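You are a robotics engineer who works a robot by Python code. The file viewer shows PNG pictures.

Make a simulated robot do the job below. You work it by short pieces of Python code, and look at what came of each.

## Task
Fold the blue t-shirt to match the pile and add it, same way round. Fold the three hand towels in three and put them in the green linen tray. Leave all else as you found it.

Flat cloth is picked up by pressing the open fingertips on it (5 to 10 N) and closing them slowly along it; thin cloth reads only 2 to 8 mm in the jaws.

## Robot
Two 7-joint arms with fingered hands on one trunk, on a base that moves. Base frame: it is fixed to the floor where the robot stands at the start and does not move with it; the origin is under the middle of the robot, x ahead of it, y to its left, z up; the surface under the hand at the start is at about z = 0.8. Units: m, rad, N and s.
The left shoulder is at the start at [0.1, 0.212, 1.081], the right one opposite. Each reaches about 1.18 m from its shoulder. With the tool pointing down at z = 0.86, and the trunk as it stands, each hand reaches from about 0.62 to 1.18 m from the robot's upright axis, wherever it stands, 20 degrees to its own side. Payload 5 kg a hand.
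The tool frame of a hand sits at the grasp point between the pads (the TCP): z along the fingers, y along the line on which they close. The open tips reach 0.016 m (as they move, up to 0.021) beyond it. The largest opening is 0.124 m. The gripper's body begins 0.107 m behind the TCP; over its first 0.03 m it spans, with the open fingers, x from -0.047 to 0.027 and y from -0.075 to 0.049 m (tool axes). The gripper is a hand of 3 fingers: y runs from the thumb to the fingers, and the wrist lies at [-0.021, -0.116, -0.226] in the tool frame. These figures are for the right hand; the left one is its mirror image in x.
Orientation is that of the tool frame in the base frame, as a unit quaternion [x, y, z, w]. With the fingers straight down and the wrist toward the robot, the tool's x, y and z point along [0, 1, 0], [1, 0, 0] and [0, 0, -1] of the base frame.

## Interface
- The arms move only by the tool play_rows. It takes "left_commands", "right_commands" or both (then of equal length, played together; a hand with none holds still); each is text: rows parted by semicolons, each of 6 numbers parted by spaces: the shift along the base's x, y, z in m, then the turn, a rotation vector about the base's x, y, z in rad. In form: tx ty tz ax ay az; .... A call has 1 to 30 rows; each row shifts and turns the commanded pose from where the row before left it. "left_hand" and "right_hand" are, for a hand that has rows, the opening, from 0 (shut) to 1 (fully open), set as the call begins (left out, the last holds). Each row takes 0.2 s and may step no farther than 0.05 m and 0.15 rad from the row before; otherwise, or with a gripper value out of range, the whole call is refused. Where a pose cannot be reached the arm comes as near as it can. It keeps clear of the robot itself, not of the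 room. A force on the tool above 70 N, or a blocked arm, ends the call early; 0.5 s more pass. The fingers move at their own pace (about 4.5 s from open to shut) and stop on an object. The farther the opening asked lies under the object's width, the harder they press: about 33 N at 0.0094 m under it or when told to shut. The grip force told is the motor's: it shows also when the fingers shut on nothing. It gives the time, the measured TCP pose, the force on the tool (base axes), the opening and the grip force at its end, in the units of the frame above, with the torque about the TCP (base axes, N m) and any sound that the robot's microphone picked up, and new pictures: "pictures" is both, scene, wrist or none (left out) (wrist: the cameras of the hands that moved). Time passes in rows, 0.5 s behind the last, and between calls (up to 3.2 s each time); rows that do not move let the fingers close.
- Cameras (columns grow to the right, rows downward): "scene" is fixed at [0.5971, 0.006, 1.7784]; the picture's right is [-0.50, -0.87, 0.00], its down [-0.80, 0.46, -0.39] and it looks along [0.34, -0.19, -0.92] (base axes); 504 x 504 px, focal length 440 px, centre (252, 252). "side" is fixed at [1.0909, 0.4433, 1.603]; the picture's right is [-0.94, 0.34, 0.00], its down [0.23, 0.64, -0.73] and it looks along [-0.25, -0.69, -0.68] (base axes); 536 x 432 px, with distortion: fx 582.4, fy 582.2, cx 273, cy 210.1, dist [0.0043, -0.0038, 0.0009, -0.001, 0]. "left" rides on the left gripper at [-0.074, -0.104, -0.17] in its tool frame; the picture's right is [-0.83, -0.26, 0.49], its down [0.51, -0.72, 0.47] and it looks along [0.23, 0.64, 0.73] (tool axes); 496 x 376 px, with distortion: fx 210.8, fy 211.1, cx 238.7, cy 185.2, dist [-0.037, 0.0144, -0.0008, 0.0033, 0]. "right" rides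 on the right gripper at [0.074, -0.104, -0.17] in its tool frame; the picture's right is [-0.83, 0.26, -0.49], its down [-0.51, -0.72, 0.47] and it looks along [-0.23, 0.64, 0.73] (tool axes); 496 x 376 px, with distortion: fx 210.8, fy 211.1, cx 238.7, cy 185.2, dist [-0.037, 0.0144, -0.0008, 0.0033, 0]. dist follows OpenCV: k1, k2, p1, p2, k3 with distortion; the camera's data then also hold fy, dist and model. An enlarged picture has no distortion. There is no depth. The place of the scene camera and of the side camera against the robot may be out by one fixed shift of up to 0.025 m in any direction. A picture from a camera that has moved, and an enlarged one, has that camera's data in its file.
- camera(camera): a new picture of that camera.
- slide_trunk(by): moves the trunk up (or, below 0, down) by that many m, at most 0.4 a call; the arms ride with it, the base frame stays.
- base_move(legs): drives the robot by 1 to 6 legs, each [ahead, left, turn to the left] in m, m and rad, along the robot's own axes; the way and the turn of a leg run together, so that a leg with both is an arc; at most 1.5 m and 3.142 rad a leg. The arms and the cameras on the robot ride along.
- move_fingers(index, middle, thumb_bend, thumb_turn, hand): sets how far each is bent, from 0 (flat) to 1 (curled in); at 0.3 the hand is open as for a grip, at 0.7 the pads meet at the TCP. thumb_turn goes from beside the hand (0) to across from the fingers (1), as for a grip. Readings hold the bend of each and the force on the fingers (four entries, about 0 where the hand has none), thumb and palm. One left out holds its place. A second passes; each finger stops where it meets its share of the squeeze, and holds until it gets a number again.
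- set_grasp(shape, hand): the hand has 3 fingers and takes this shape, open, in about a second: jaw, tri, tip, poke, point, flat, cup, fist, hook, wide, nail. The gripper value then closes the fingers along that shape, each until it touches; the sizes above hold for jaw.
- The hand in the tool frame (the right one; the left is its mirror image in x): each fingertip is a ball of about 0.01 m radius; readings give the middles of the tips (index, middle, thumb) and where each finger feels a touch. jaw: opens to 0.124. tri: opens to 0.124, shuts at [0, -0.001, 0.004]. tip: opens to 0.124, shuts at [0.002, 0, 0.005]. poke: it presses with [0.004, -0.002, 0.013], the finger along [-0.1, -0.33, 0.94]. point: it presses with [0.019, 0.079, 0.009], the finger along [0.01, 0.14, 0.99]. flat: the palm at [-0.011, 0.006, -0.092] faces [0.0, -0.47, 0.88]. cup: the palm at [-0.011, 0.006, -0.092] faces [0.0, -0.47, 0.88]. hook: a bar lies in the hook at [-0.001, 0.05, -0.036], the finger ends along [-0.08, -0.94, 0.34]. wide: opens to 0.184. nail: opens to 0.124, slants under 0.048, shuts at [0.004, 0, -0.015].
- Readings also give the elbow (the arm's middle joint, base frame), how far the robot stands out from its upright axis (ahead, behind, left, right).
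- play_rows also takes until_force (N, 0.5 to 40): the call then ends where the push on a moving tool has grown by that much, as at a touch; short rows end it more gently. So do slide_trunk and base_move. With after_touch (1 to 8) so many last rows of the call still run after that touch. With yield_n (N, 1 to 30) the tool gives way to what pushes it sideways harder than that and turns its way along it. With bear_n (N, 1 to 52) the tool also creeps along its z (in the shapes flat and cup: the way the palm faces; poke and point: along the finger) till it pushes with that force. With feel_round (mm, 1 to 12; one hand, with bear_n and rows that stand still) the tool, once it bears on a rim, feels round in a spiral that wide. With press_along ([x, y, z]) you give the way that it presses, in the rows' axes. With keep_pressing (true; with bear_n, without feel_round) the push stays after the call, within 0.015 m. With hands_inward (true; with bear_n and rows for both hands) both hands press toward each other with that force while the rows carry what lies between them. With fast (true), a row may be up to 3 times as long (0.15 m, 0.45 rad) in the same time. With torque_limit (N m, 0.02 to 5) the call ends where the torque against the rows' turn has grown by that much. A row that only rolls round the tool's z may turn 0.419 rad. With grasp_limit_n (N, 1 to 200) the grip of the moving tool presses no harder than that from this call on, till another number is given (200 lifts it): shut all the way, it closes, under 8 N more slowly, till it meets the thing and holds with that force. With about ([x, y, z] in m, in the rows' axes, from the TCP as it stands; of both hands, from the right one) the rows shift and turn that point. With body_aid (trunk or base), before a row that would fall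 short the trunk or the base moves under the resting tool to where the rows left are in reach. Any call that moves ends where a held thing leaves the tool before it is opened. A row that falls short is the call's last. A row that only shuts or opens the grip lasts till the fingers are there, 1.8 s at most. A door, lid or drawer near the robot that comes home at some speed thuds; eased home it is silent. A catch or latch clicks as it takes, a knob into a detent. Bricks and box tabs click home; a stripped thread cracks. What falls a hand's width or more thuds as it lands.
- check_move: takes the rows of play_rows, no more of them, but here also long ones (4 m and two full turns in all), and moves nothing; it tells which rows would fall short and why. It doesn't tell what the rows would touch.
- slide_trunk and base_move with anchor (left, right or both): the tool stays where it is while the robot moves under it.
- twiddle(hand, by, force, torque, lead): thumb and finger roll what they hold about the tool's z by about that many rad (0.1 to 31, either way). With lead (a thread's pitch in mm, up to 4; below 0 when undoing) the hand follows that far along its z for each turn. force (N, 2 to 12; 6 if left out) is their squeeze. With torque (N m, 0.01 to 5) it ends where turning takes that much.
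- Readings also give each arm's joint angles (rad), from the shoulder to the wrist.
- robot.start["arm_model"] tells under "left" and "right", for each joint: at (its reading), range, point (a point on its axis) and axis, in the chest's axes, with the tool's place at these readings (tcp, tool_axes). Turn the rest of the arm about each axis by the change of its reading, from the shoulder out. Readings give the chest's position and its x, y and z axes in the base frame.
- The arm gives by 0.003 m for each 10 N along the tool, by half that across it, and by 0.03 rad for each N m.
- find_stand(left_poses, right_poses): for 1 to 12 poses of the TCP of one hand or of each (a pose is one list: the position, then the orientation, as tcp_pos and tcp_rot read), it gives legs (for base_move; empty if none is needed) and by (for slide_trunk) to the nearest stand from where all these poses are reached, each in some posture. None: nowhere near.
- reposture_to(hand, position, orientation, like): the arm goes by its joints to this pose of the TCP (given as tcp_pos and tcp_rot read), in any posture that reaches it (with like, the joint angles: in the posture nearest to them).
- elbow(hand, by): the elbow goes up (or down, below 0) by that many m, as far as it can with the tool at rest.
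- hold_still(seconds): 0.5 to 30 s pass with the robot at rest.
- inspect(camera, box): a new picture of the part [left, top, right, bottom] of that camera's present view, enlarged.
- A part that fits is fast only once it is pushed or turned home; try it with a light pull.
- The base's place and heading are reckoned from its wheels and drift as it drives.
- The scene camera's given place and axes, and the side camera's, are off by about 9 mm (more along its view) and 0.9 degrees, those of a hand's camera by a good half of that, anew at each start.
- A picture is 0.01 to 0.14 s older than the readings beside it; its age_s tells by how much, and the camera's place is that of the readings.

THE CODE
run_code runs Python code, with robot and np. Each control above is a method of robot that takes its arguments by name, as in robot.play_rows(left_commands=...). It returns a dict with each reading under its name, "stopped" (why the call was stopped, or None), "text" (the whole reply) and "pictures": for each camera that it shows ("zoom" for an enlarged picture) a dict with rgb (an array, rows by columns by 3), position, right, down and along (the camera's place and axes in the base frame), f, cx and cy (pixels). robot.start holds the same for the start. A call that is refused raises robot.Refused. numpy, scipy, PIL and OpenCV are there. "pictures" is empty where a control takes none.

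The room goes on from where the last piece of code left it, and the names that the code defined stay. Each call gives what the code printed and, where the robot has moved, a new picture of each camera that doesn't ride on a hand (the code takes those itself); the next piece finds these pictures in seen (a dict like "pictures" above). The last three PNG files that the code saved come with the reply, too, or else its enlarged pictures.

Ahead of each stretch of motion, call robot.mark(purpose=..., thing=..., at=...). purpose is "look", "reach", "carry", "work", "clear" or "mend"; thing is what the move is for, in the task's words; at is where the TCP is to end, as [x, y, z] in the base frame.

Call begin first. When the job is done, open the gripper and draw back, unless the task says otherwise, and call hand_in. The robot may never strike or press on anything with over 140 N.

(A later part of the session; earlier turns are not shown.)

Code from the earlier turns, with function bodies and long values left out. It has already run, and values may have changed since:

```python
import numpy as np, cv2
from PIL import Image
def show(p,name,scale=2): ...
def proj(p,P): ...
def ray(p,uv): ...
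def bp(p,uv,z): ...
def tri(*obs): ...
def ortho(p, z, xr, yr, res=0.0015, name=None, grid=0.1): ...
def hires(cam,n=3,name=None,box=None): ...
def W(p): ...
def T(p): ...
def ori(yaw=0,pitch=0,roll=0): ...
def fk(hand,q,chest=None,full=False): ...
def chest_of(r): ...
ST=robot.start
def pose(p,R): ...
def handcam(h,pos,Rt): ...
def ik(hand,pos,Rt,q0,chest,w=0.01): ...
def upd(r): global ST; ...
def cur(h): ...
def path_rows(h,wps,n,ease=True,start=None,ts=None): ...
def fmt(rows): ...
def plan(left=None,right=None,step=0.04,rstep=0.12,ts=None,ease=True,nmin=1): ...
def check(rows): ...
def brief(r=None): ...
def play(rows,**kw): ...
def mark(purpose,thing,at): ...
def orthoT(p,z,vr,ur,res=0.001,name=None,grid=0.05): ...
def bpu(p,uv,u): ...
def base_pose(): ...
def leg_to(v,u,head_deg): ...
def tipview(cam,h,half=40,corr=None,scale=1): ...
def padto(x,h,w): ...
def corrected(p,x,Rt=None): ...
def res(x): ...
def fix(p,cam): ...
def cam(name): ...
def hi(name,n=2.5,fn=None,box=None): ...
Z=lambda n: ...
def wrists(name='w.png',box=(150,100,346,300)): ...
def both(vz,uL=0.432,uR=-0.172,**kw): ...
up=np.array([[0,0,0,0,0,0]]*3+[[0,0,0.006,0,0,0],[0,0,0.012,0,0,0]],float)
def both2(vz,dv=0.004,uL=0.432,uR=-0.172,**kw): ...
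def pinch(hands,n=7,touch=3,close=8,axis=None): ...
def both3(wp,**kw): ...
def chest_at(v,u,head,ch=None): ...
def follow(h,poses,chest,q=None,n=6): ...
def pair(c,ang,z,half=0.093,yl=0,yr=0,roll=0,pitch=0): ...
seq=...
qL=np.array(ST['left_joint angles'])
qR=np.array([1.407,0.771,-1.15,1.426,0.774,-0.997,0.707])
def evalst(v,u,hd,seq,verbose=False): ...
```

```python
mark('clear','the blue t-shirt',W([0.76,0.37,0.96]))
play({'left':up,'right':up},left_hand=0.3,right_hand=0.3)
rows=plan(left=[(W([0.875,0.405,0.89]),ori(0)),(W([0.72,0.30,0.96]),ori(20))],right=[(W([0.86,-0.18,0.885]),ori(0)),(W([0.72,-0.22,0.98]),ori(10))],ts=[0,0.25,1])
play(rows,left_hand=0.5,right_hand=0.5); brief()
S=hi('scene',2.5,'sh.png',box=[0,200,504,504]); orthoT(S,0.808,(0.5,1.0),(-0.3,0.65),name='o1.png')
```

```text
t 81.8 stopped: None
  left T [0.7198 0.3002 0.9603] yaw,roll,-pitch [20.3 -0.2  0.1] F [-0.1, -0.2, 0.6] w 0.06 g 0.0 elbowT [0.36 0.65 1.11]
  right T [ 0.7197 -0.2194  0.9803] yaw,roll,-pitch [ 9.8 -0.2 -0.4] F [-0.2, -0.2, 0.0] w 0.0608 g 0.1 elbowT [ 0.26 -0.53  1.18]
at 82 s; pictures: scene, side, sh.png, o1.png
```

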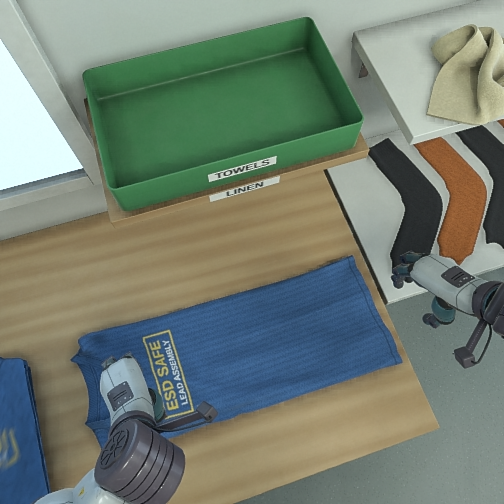

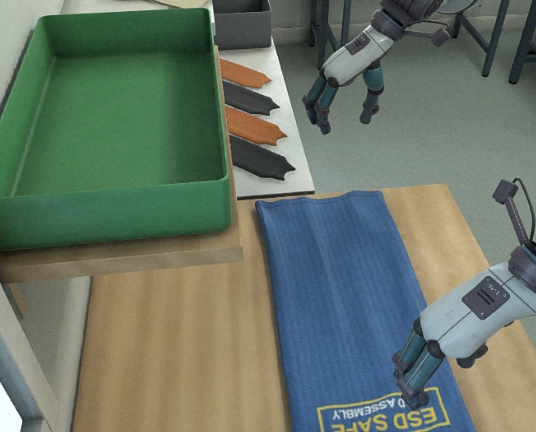

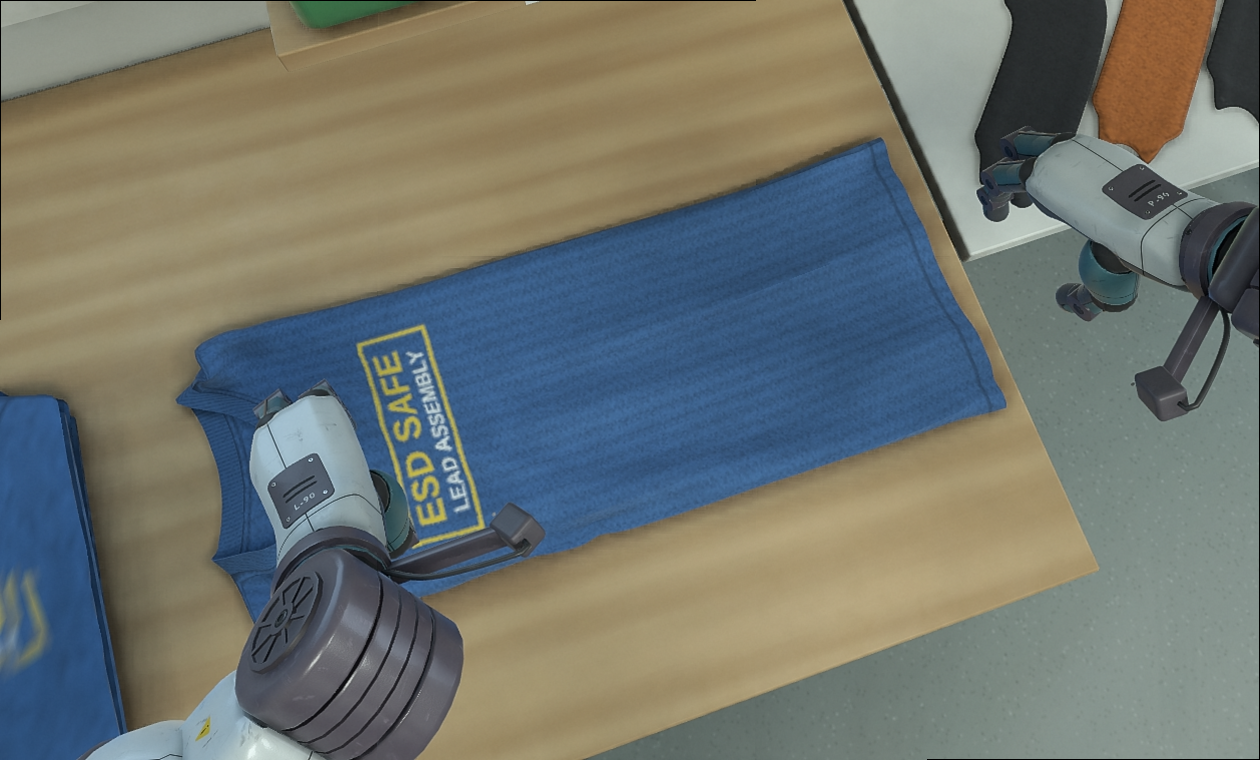

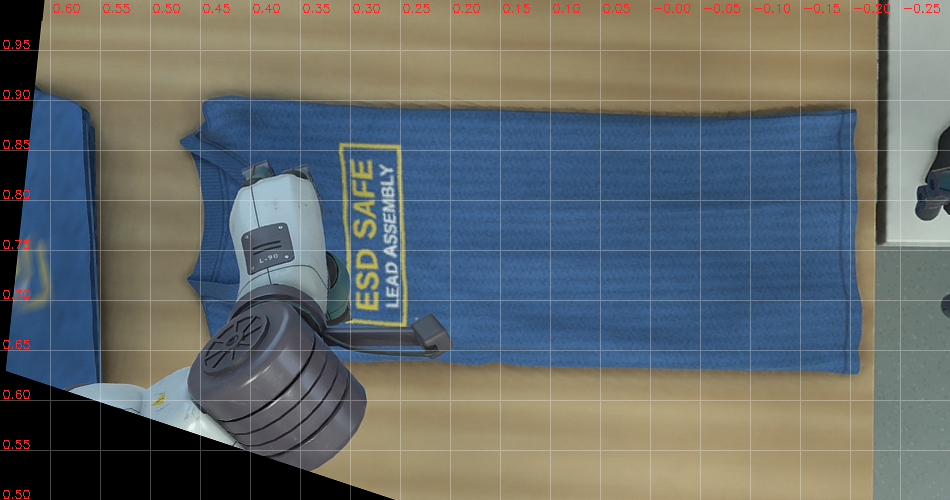

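```python
HANDPTS=np.array([[0,0.06,0.01],[0,-0.06,0.01],[0,0.09,-0.05],[0.074,-0.104,-0.17],[0,0.05,-0.12],[-0.021,-0.116,-0.226]])
def sweep(h,q0,q1,ch,n=15):
    for s in np.linspace(0,1,n):
        q=q0+(q1-q0)*s; p,Rm,pt=fk(h,q,ch,True); hp=HANDPTS*([1,1,1] if h=='right' else [-1,1,1]); P=T(p+hp@Rm.T)
        print(round(s,2),'tcp',T(p).round(2),'max v',P[:,0].max().round(2),'min z',P[:,2].min().round(2),'max z',P[:,2].max().round(2),'elbow',T(pt[3]).round(2))
ch=chest_of(ST); q0=np.array(ST['right_joint angles']); print(q0)
tg=W([0.72,-0.10,0.96]); To=ori(75)
q1,ep,er=ik('right',tg,To,np.array([1.5,0.9,-1.0,1.7,1.6,-1.2,-0.6]),ch); print(q1,ep,er)
sweep('right',q0,q1,ch)
```

```text
[ 1.429  1.157 -1.065  1.953 -2.145  1.101 -2.499]
[ 1.4396  0.9015 -1.0126  1.679   1.6557 -1.2041 -0.691 ] 3.17407272069012e-07 2.1099287092060697e-06
0.0 tcp [ 0.72 -0.22  0.98] max v 0.81 min z 0.97 max z 1.21 elbow [ 0.26 -0.53  1.18]
0.07 tcp [ 0.71 -0.14  1.  ] max v 0.8 min z 0.99 max z 1.2 elbow [ 0.26 -0.53  1.18]
0.14 tcp [ 0.71 -0.07  1.05] max v 0.81 min z 1.03 max z 1.23 elbow [ 0.27 -0.52  1.17]
0.21 tcp [ 0.72 -0.03  1.11] max v 0.81 min z 1.09 max z 1.26 elbow [ 0.28 -0.52  1.17]
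0.29 tcp [ 0.74 -0.02  1.18] max v 0.83 min z 1.14 max z 1.28 elbow [ 0.28 -0.51  1.16]
0.36 tcp [ 0.78 -0.03  1.23] max v 0.85 min z 1.16 max z 1.28 elbow [ 0.29 -0.51  1.16]
0.43 tcp [ 0.82 -0.07  1.26] max v 0.87 min z 1.16 max z 1.31 elbow [ 0.3  -0.5   1.16]
0.5 tcp [ 0.87 -0.11  1.27] max v 0.91 min z 1.15 max z 1.32 elbow [ 0.3  -0.5   1.15]
0.57 tcp [ 0.9  -0.15  1.24] max v 0.94 min z 1.13 max z 1.29 elbow [ 0.31 -0.49  1.15]
0.64 tcp [ 0.93 -0.19  1.19] max v 0.95 min z 1.12 max z 1.23 elbow [ 0.31 -0.49  1.15]
0.71 tcp [ 0.93 -0.2   1.12] max v 0.95 min z 1.08 max z 1.19 elbow [ 0.32 -0.48  1.14]
0.79 tcp [ 0.9  -0.2   1.05] max v 0.92 min z 1.03 max z 1.19 elbow [ 0.33 -0.48  1.14]
0.86 tcp [ 0.85 -0.17  1.  ] max v 0.87 min z 0.98 max z 1.19 elbow [ 0.33 -0.47  1.14]
0.93 tcp [ 0.79 -0.14  0.96] max v 0.81 min z 0.95 max z 1.19 elbow [ 0.34 -0.47  1.13]
1.0 tcp [ 0.72 -0.1   0.96] max v 0.74 min z 0.95 max z 1.19 elbow [ 0.34 -0.46  1.13]
at 82 s; pictures: none, as the robot has not moved
```

```python
tg=W([0.60,-0.13,0.98]); To=ori(70)
q1,ep,er=ik('right',tg,To,np.array([1.45,1.15,-1.05,1.95,1.5,-1.15,-0.5]),ch); print(q1,ep,er)
sweep('right',q0,q1,ch)
```

```text
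[ 1.3849  1.1773 -1.0301  2.0341  1.6601 -1.07   -0.4951] 4.745137229956917e-07 2.810773053554116e-06
0.0 tcp [ 0.72 -0.22  0.98] max v 0.81 min z 0.97 max z 1.21 elbow [ 0.26 -0.53  1.18]
0.07 tcp [ 0.7  -0.14  1.  ] max v 0.79 min z 0.99 max z 1.21 elbow [ 0.26 -0.53  1.18]
0.14 tcp [ 0.69 -0.08  1.04] max v 0.78 min z 1.03 max z 1.23 elbow [ 0.26 -0.53  1.18]
0.21 tcp [ 0.68 -0.04  1.11] max v 0.78 min z 1.08 max z 1.26 elbow [ 0.25 -0.53  1.18]
0.29 tcp [ 0.69 -0.02  1.17] max v 0.78 min z 1.13 max z 1.28 elbow [ 0.25 -0.53  1.18]
0.36 tcp [ 0.72 -0.03  1.22] max v 0.78 min z 1.15 max z 1.28 elbow [ 0.25 -0.53  1.18]
0.43 tcp [ 0.75 -0.06  1.26] max v 0.79 min z 1.15 max z 1.31 elbow [ 0.25 -0.53  1.18]
0.5 tcp [ 0.79 -0.1   1.27] max v 0.82 min z 1.15 max z 1.32 elbow [ 0.25 -0.53  1.18]
0.57 tcp [ 0.82 -0.14  1.25] max v 0.84 min z 1.14 max z 1.29 elbow [ 0.25 -0.53  1.18]
0.64 tcp [ 0.83 -0.17  1.2 ] max v 0.85 min z 1.13 max z 1.24 elbow [ 0.25 -0.53  1.18]
0.71 tcp [ 0.83 -0.19  1.14] max v 0.85 min z 1.11 max z 1.2 elbow [ 0.25 -0.53  1.18]
0.79 tcp [ 0.8  -0.19  1.08] max v 0.82 min z 1.06 max z 1.21 elbow [ 0.25 -0.53  1.18]
0.86 tcp [ 0.75 -0.18  1.02] max v 0.77 min z 1.01 max z 1.21 elbow [ 0.25 -0.53  1.18]
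0.93 tcp [ 0.68 -0.16  0.99] max v 0.7 min z 0.98 max z 1.21 elbow [ 0.25 -0.53  1.18]
1.0 tcp [ 0.6  -0.13  0.98] max v 0.63 min z 0.97 max z 1.21 elbow [ 0.25 -0.53  1.18]
at 82 s; pictures: none, as the robot has not moved
```

```python
mark('reach','the blue t-shirt',W([0.857,0.118,0.82]))
r=upd(robot.reposture_to(hand='right',position=list(map(float,tg)),orientation=list(map(float,To.as_quat())),like=list(map(float,q1)))); brief(); print(r['right_joint angles'])
if not r['stopped']:
    r=upd(robot.base_move(legs=[leg_to(0.04,0.15,10)])); brief(); print(base_pose(),r['stands out'])
    Image.fromarray(np.hstack([cam('left')['rgb'],cam('right')['rgb']])).resize((1488,564),Image.LANCZOS).save('w.png')
```

```text
t 88.3 stopped: None
  left T [0.72   0.3    0.9602] yaw,roll,-pitch [20.2 -0.1  0.2] F [-0.1, -0.5, 0.6] w 0.06 g 0.1 elbowT [0.36 0.65 1.11]
  right T [ 0.5995 -0.1301  0.9805] yaw,roll,-pitch [70.  -0.1 -0. ] F [-0.3, -0.3, 0.0] w 0.0608 g 0.1 elbowT [ 0.24 -0.53  1.17]
[1.351, 1.169, -0.99, 2.037, 1.649, -1.086, -0.492]
t 90.0 stopped: None
  left T [0.7174 0.4598 0.9611] yaw,roll,-pitch [29.7 -0.1  0.2] F [-0.4, -0.4, 0.2] w 0.06 g 0.0 elbowT [0.31 0.74 1.11]
  right T [0.6704 0.0154 0.9808] yaw,roll,-pitch [79.6 -0.1 -0. ] F [-0.7, -0.2, 0.4] w 0.0608 g 0.0 elbowT [ 0.39 -0.44  1.17]
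(array([0.034 , 0.1504]), np.float64(9.881126614607531)) [0.8, 0.26, 0.63, 0.73]
at 90 s; pictures: scene, side, w.png
```

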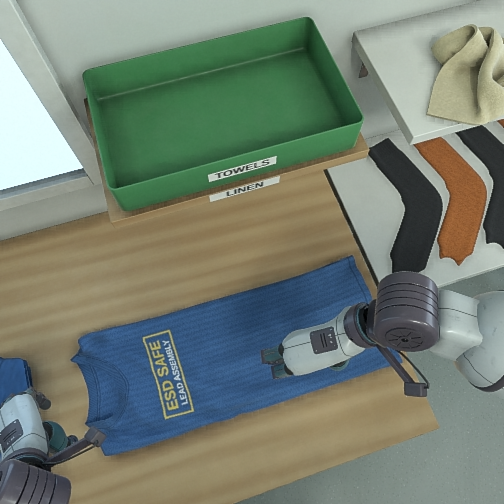

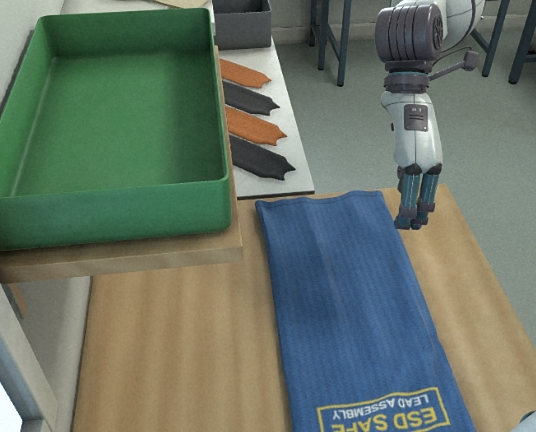

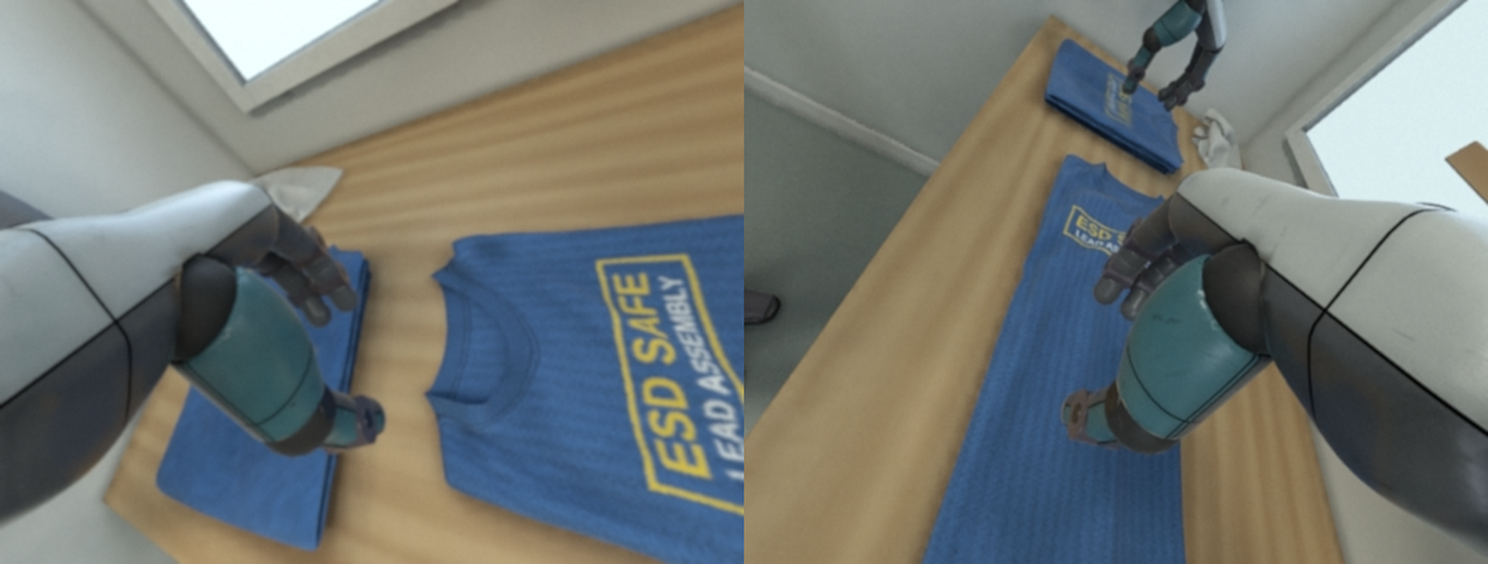

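```python
za,a=tipview('scene','right',45,fix); zc,c=tipview('side','right',50,fix); zb,b=tipview('scene','left',45,fix)
Image.fromarray(np.hstack([padto(x,504,540) for x in(a,c,b)])).save('t.png')
Lw=cam('left'); a=orthoT(Lw,0.808,(0.5,1.0),(0.15,0.65)); S=hi('scene',2.5,None,box=[0,200,504,504]); b=orthoT(S,0.808,(0.5,1.0),(0.15,0.65))
Image.fromarray(np.hstack([a,b])).save('o1.png')
rows=plan(left=[(W([0.68,0.22,0.93]),ori(58)),(W([0.67,0.118,0.855]),ori(76))],right=[(W([0.82,0.09,0.89]),ori(90)),(W([0.857,0.118,0.855]),ori(96))],ts=[0,0.65,1])
print(check(rows))
```

```text
every row is in reach
left fingertips at the last pose, as now bent (base frame): [[0.705, 0.014, 0.849], [0.683, 0.024, 0.849], [0.662, -0.057, 0.85]]
right fingertips at the last pose, as now bent (base frame): [[0.86, -0.014, 0.85], [0.884, -0.018, 0.85], [0.86, -0.098, 0.852]]
at 90 s; pictures: scene, side, t.png, o1.png
```

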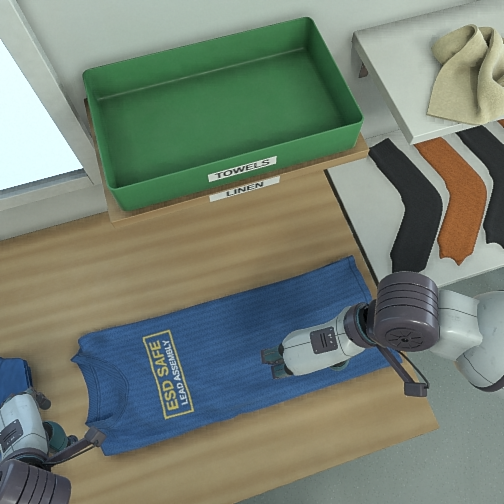

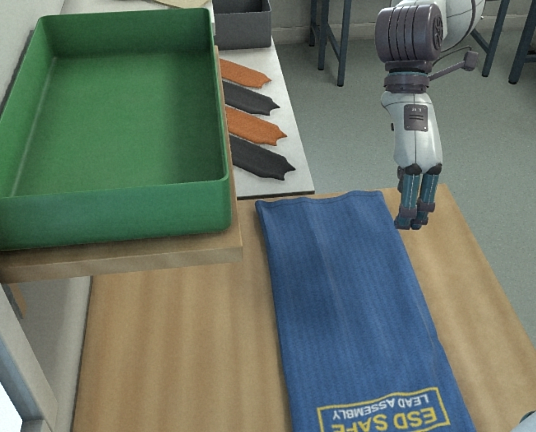

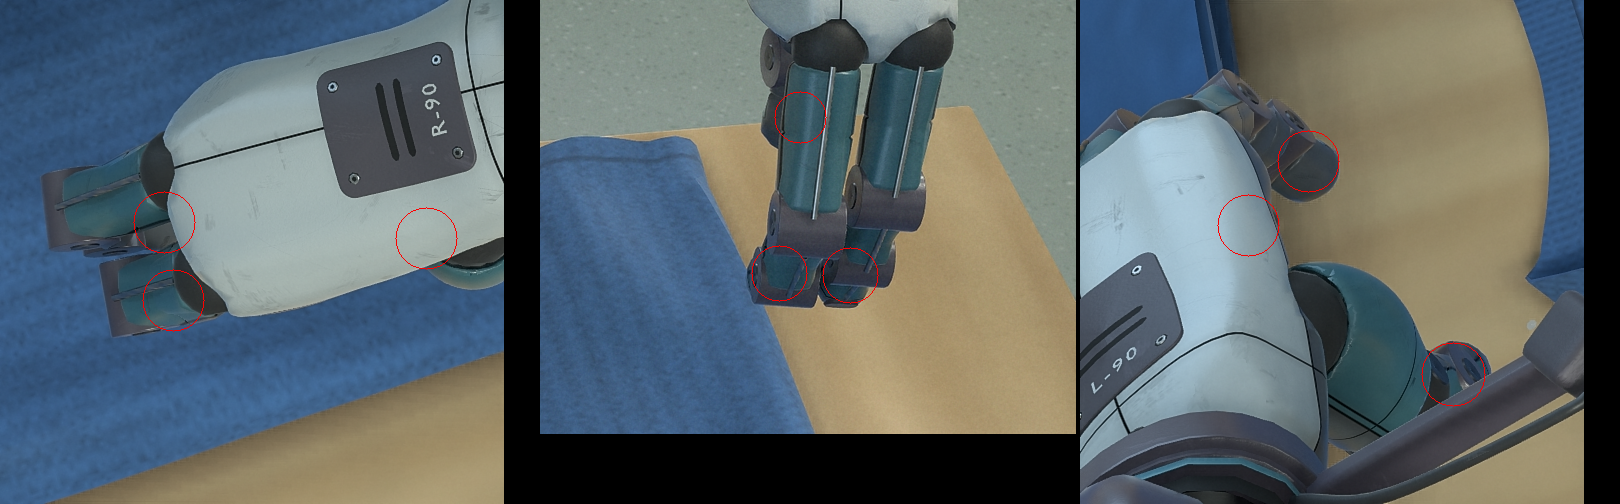

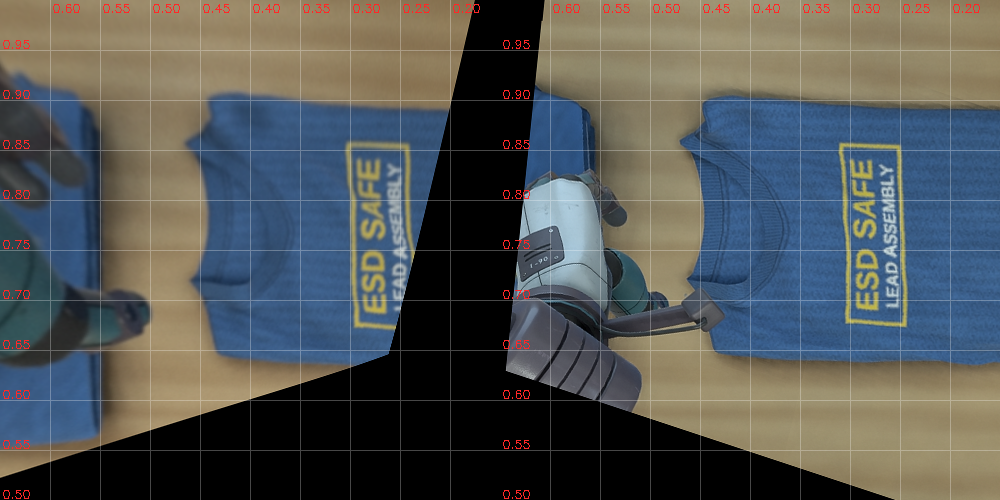

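```python
rows=plan(left=[(W([0.68,0.22,0.93]),ori(58)),(W([0.67,0.115,0.85]),ori(78))],right=[(W([0.82,0.09,0.885]),ori(88)),(W([0.856,0.115,0.85]),ori(93))],ts=[0,0.65,1])
c=check(rows); print(c)
if 'every row' in c:
    mark('reach','the blue t-shirt',W([0.67,0.115,0.85]))
    play(rows); brief(); print(ST['left_joint angles'],ST['right_joint angles'])
    Image.fromarray(np.hstack([cam('left')['rgb'],cam('right')['rgb']])).resize((1488,564),Image.LANCZOS).save('w.png')
    a=orthoT(cam('left'),0.808,(0.55,1.0),(-0.1,0.5)); b=orthoT(cam('right'),0.808,(0.55,1.0),(-0.1,0.5)); Image.fromarray(np.hstack([a,b])).save('o1.png')
```

```text
every row is in reach
left fingertips at the last pose, as now bent (base frame): [[0.703, 0.012, 0.844], [0.681, 0.021, 0.844], [0.663, -0.06, 0.845]]
right fingertips at the last pose, as now bent (base frame): [[0.861, -0.017, 0.845], [0.884, -0.022, 0.845], [0.856, -0.101, 0.847]]
t 93.1 stopped: None
  left T [0.6701 0.1159 0.8493] yaw,roll,-pitch [77.9  0.2  0.2] F [-0.4, -0.3, 0.0] w 0.06 g 0.0 elbowT [0.53 0.43 1.19]
  right T [0.857  0.1159 0.8491] yaw,roll,-pitch [93.   0.1  0.2] F [-0.3, -0.3, 0.1] w 0.0608 g 0.0 elbowT [ 0.52 -0.25  1.09]
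[1.799, 0.024, -1.812, 1.576, 1.162, -1.936, 2.77] [1.431, 0.654, -1.072, 1.281, 1.667, -1.215, -1.035]
at 93 s; pictures: scene, side, w.png, o1.png
```

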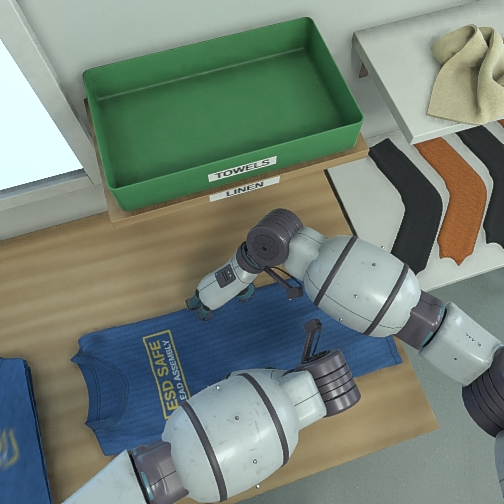

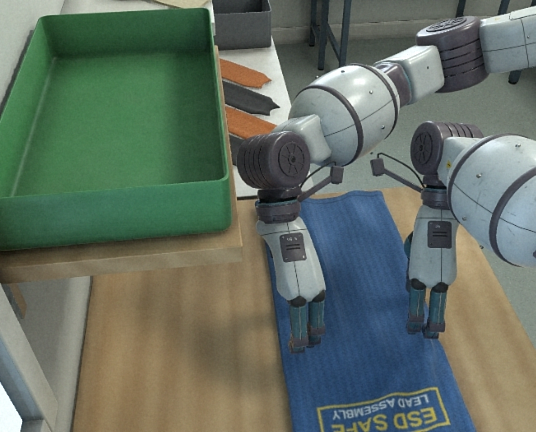

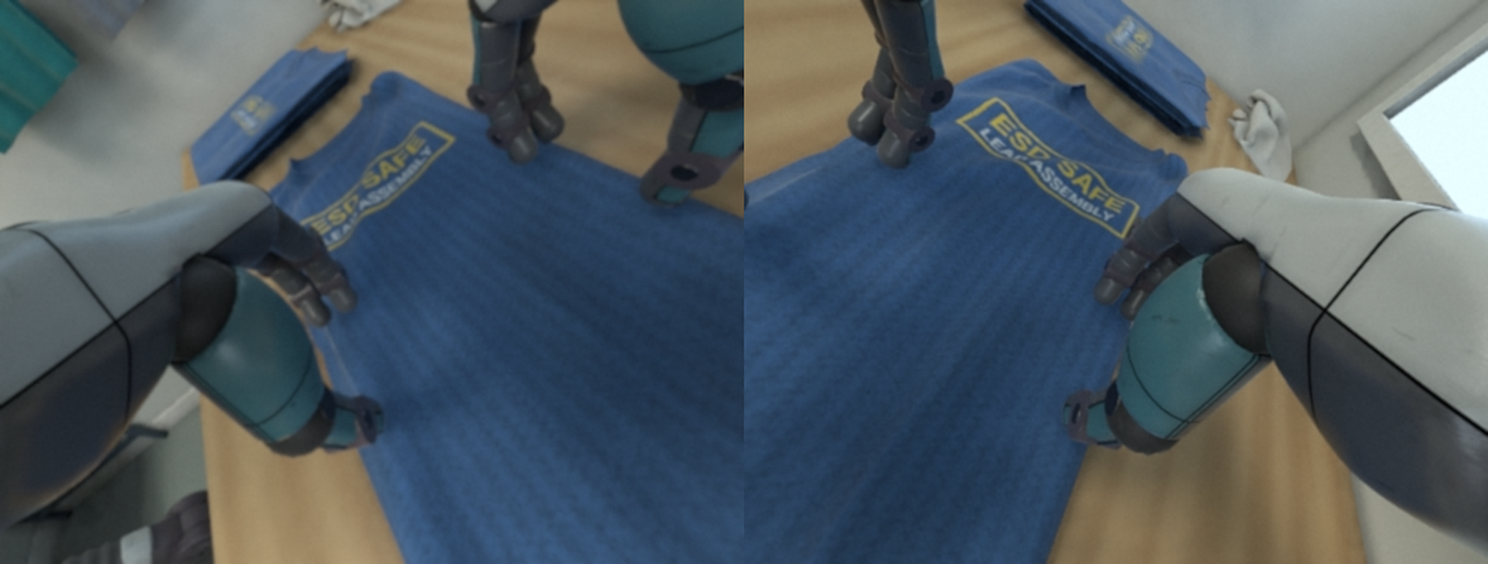

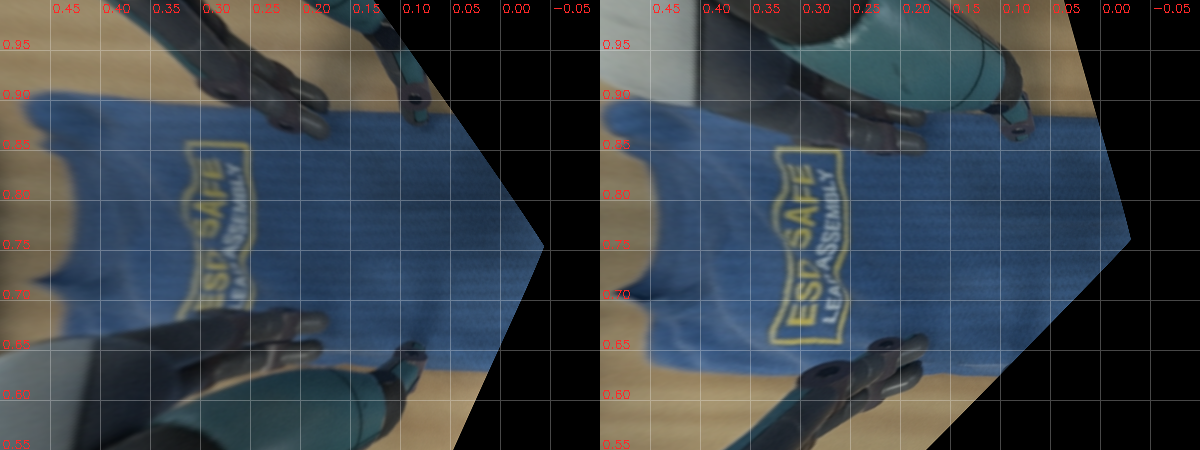

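```python
Lz=fix(robot.inspect(camera='left',box=[0,0,170,130])['pictures']['zoom'],'left'); show(Lz,'z1.png',2)
Lw=cam('left')
for u in(0.86,0.90,0.94): print(u,[bpu(Lw,np.array(b)/1.5,u)[[0,2]].round(3).tolist() for b in((76,65),(0,152),(15,0),(115,40),(150,0))])
Rz=fix(robot.inspect(camera='right',box=[170,0,400,130])['pictures']['zoom'],'right'); show(Rz,'z2.png',2)
```

```text
0.86 [[0.526, 1.043], [0.293, 1.038], [0.543, 1.137], [0.611, 1.029], [0.71, 1.031]]
0.9 [[0.516, 1.044], [0.273, 1.039], [0.534, 1.142], [0.606, 1.029], [0.709, 1.032]]
0.94 [[0.507, 1.046], [0.252, 1.04], [0.525, 1.148], [0.6, 1.03], [0.708, 1.033]]
at 93 s; pictures: z1.png, z2.png
```

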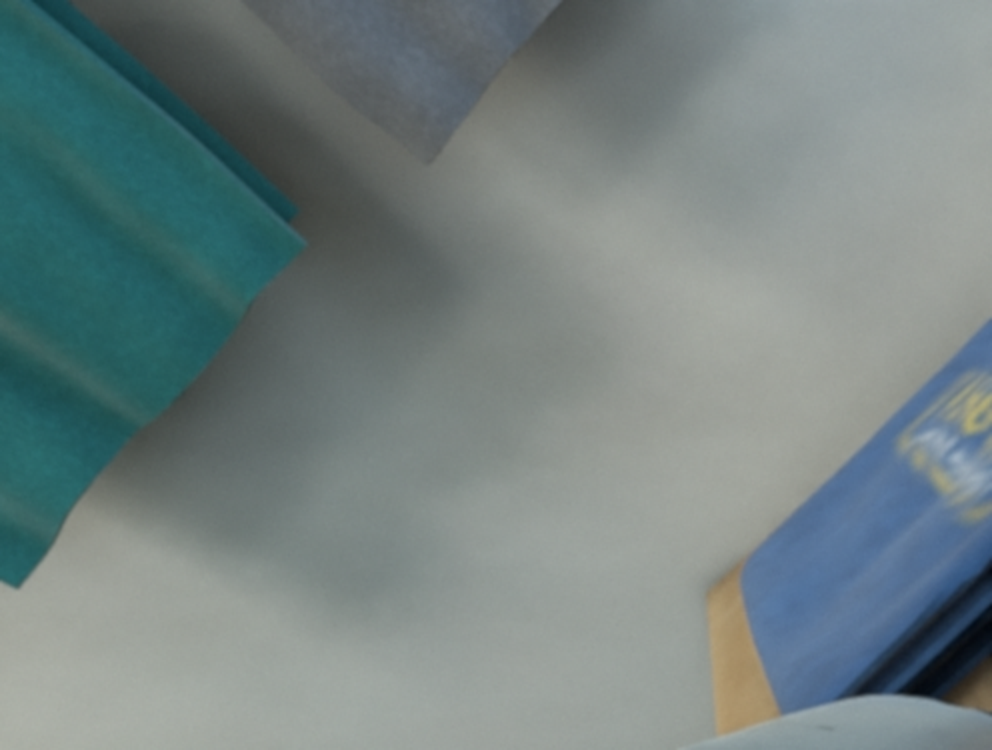

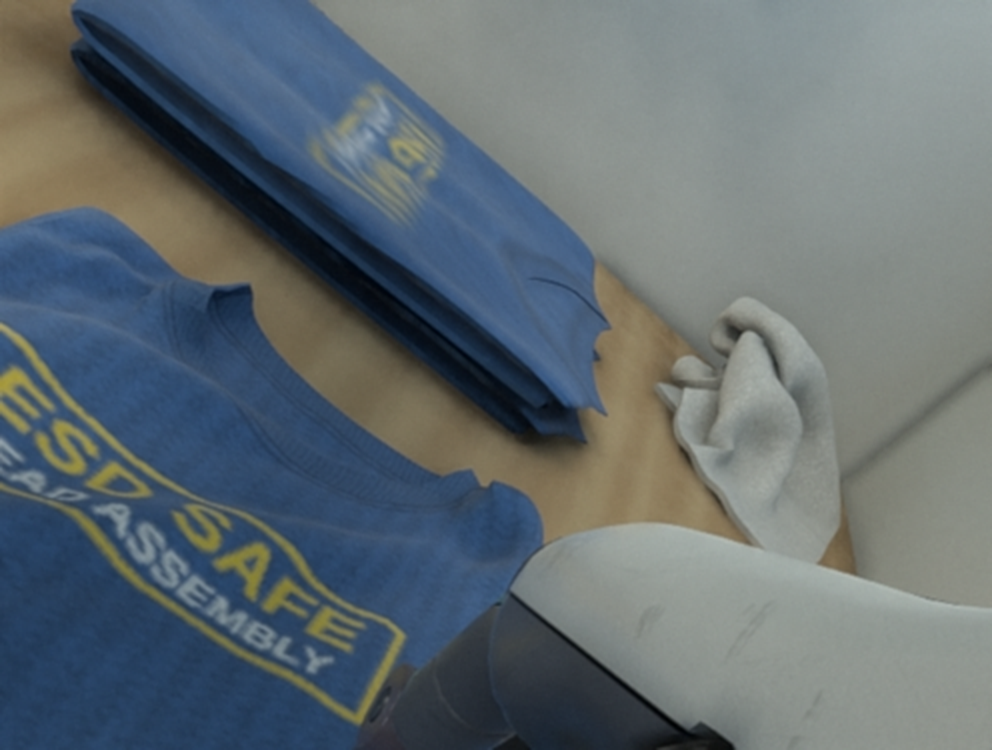

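```python
rows=plan(left=[(W([0.672,0.115,0.823]),ori(80))],right=[(W([0.854,0.115,0.823]),ori(93))],step=0.015)
c=check(rows); print(c)
if 'every row' in c:
    mark('reach','the blue t-shirt',W([0.672,0.115,0.817]))
    play(rows)
    mark('work','the blue t-shirt',W([0.672,0.115,0.817]))
    pinch(['left','right'],n=8,touch=4)
    Image.fromarray(np.hstack([cam('left')['rgb'],cam('right')['rgb']])).resize((1488,564),Image.LANCZOS).save('w.png')
    z=robot.inspect(camera='side',box=[260,260,470,420]); show(z['pictures']['zoom'],'z1.png',2)
```

```text
every row is in reach
left fingertips at the last pose, as now bent (base frame): [[0.704, 0.011, 0.818], [0.681, 0.02, 0.818], [0.666, -0.062, 0.819]]
right fingertips at the last pose, as now bent (base frame): [[0.857, -0.017, 0.818], [0.881, -0.022, 0.819], [0.853, -0.101, 0.82]]
touch [('left', array([0.6721, 0.1148, 0.8181]), [0.1, 0.6, 3.4]), ('right', array([0.8534, 0.1155, 0.8169]), [-0.2, -0.5, 6.9])]
pinch [('left', array([0.6721, 0.1144, 0.8173]), [-0.2, 0.5, 9.5], 0.0, 32.6), ('right', array([0.8535, 0.1156, 0.8169]), [-1.2, -0.8, 7.9], 0.0, 32.9)]
at 100 s; pictures: scene, side, w.png, z1.png
```

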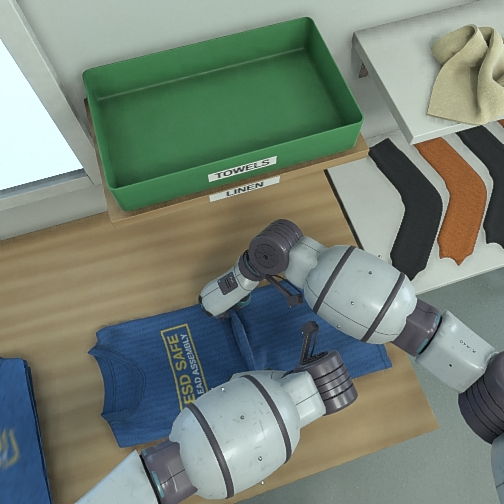

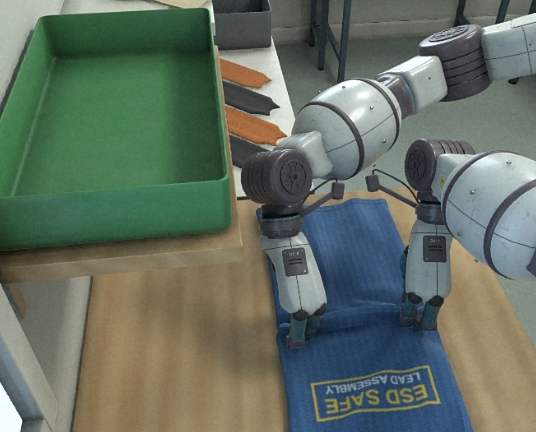

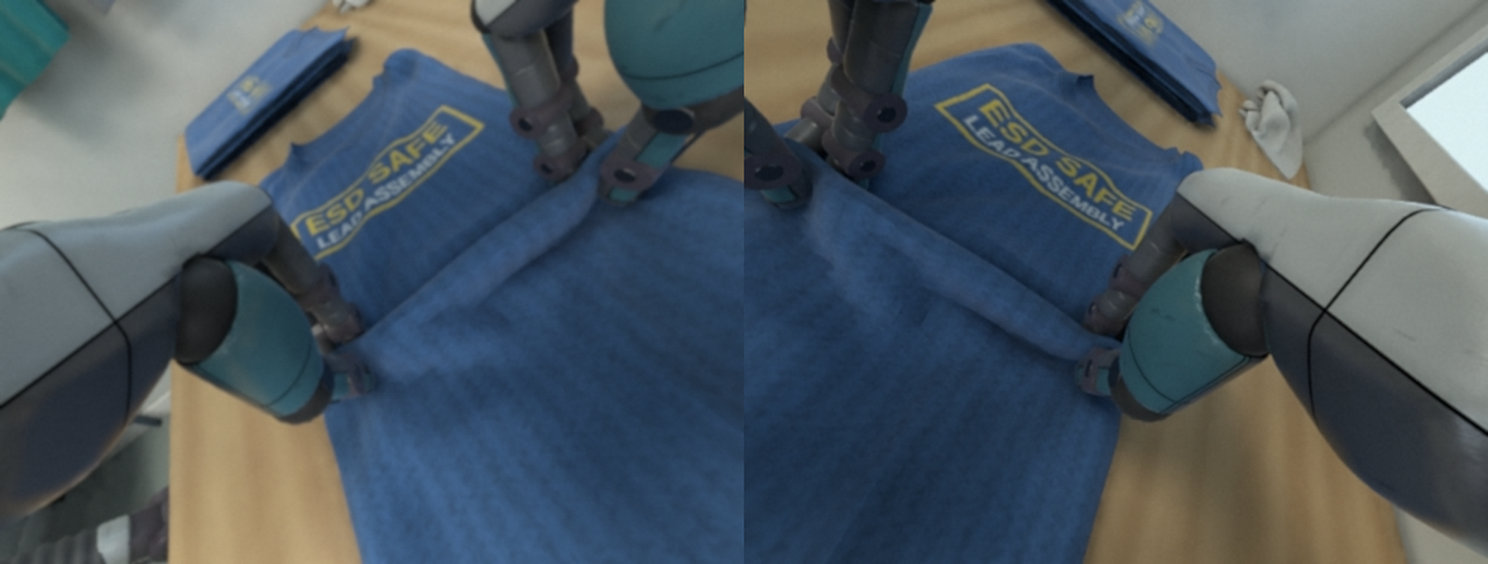

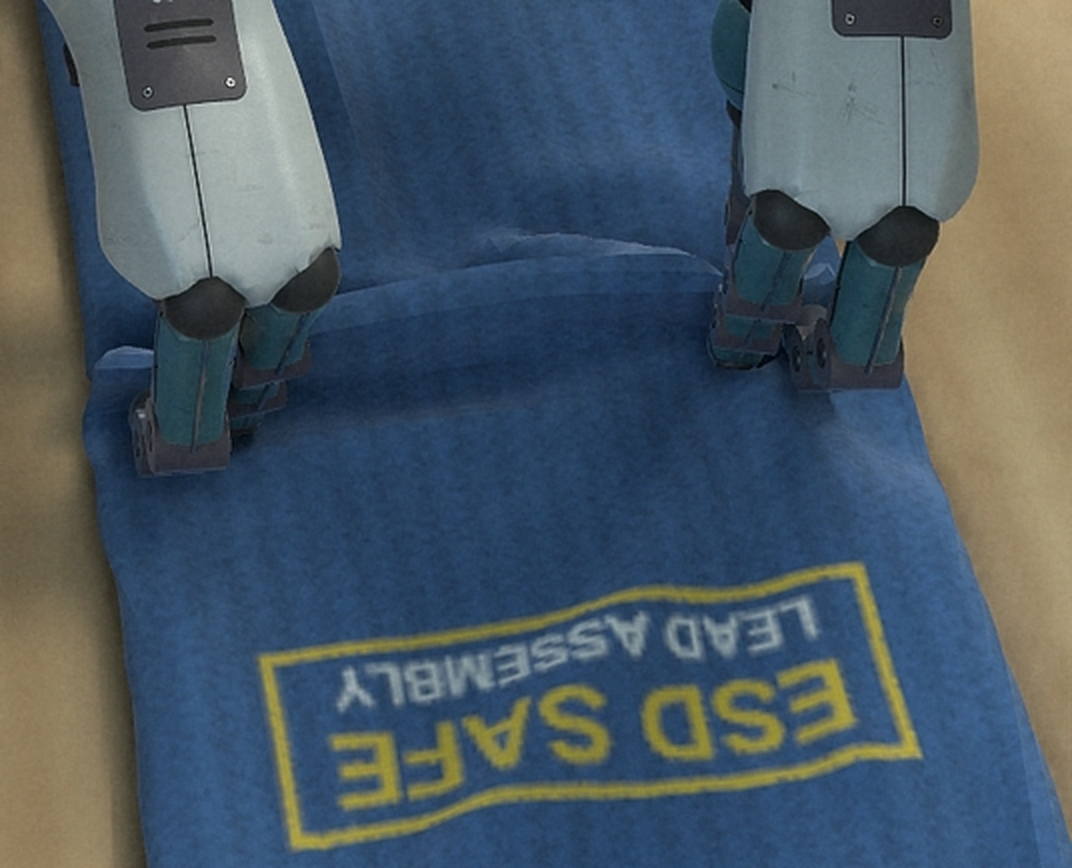

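```python
def pairs(lst,**kw):
    ps=[pair(*a[:3],**a[3]) for a in lst]
    return plan(left=[p[0] for p in ps],right=[p[1] for p in ps],**kw)
G=dict(half=0.090,yl=-10,yr=3)
rows=pairs([((0.755,0.115),89,0.88,G),((0.735,0.118),85,1.06,G),((0.72,0.14),76,1.20,G)],step=0.022)
c=check(rows); print(len(rows['left']),c)
if 'every row' in c:
    mark('work','the blue t-shirt',pair((0.72,0.14),76,1.20,**G)[0][0])
    play(rows); brief(); print(ST['left_joint angles'],ST['right_joint angles'])
    Lw=cam('left'); Rw=cam('right'); show(Lw,'l.png'); show(Rw,'r.png')
    D=hi('side',2,'dh.png')
```

```text
21 every row is in reach
left fingertips at the last pose, as now bent (base frame): [[0.662, 0.03, 1.192], [0.641, 0.042, 1.193], [0.642, 0.017, 1.193]]
right fingertips at the last pose, as now bent (base frame): [[0.807, -0.04, 1.19], [0.831, -0.049, 1.19], [0.807, -0.065, 1.191]]
t 105.1 stopped: None
  left T [0.6335 0.162  1.1964] yaw,roll,-pitch [66.2  0.3  0.1] F [-0.1, -0.5, -0.3] w 0.0 g 32.9 elbowT [0.46 0.48 1.53]
  right T [0.8076 0.1176 1.1943] yaw,roll,-pitch [79.1  0.   0. ] F [-0.3, -0.3, -0.6] w 0.0 g 33.0 elbowT [ 0.54 -0.3   1.23]
[2.536, 0.164, -1.82, 1.862, 1.717, -1.838, 2.543] [1.772, 0.771, -0.956, 1.611, 1.693, -1.449, -0.403]
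at 106 s; pictures: scene, side, l.png, r.png, dh.png
```

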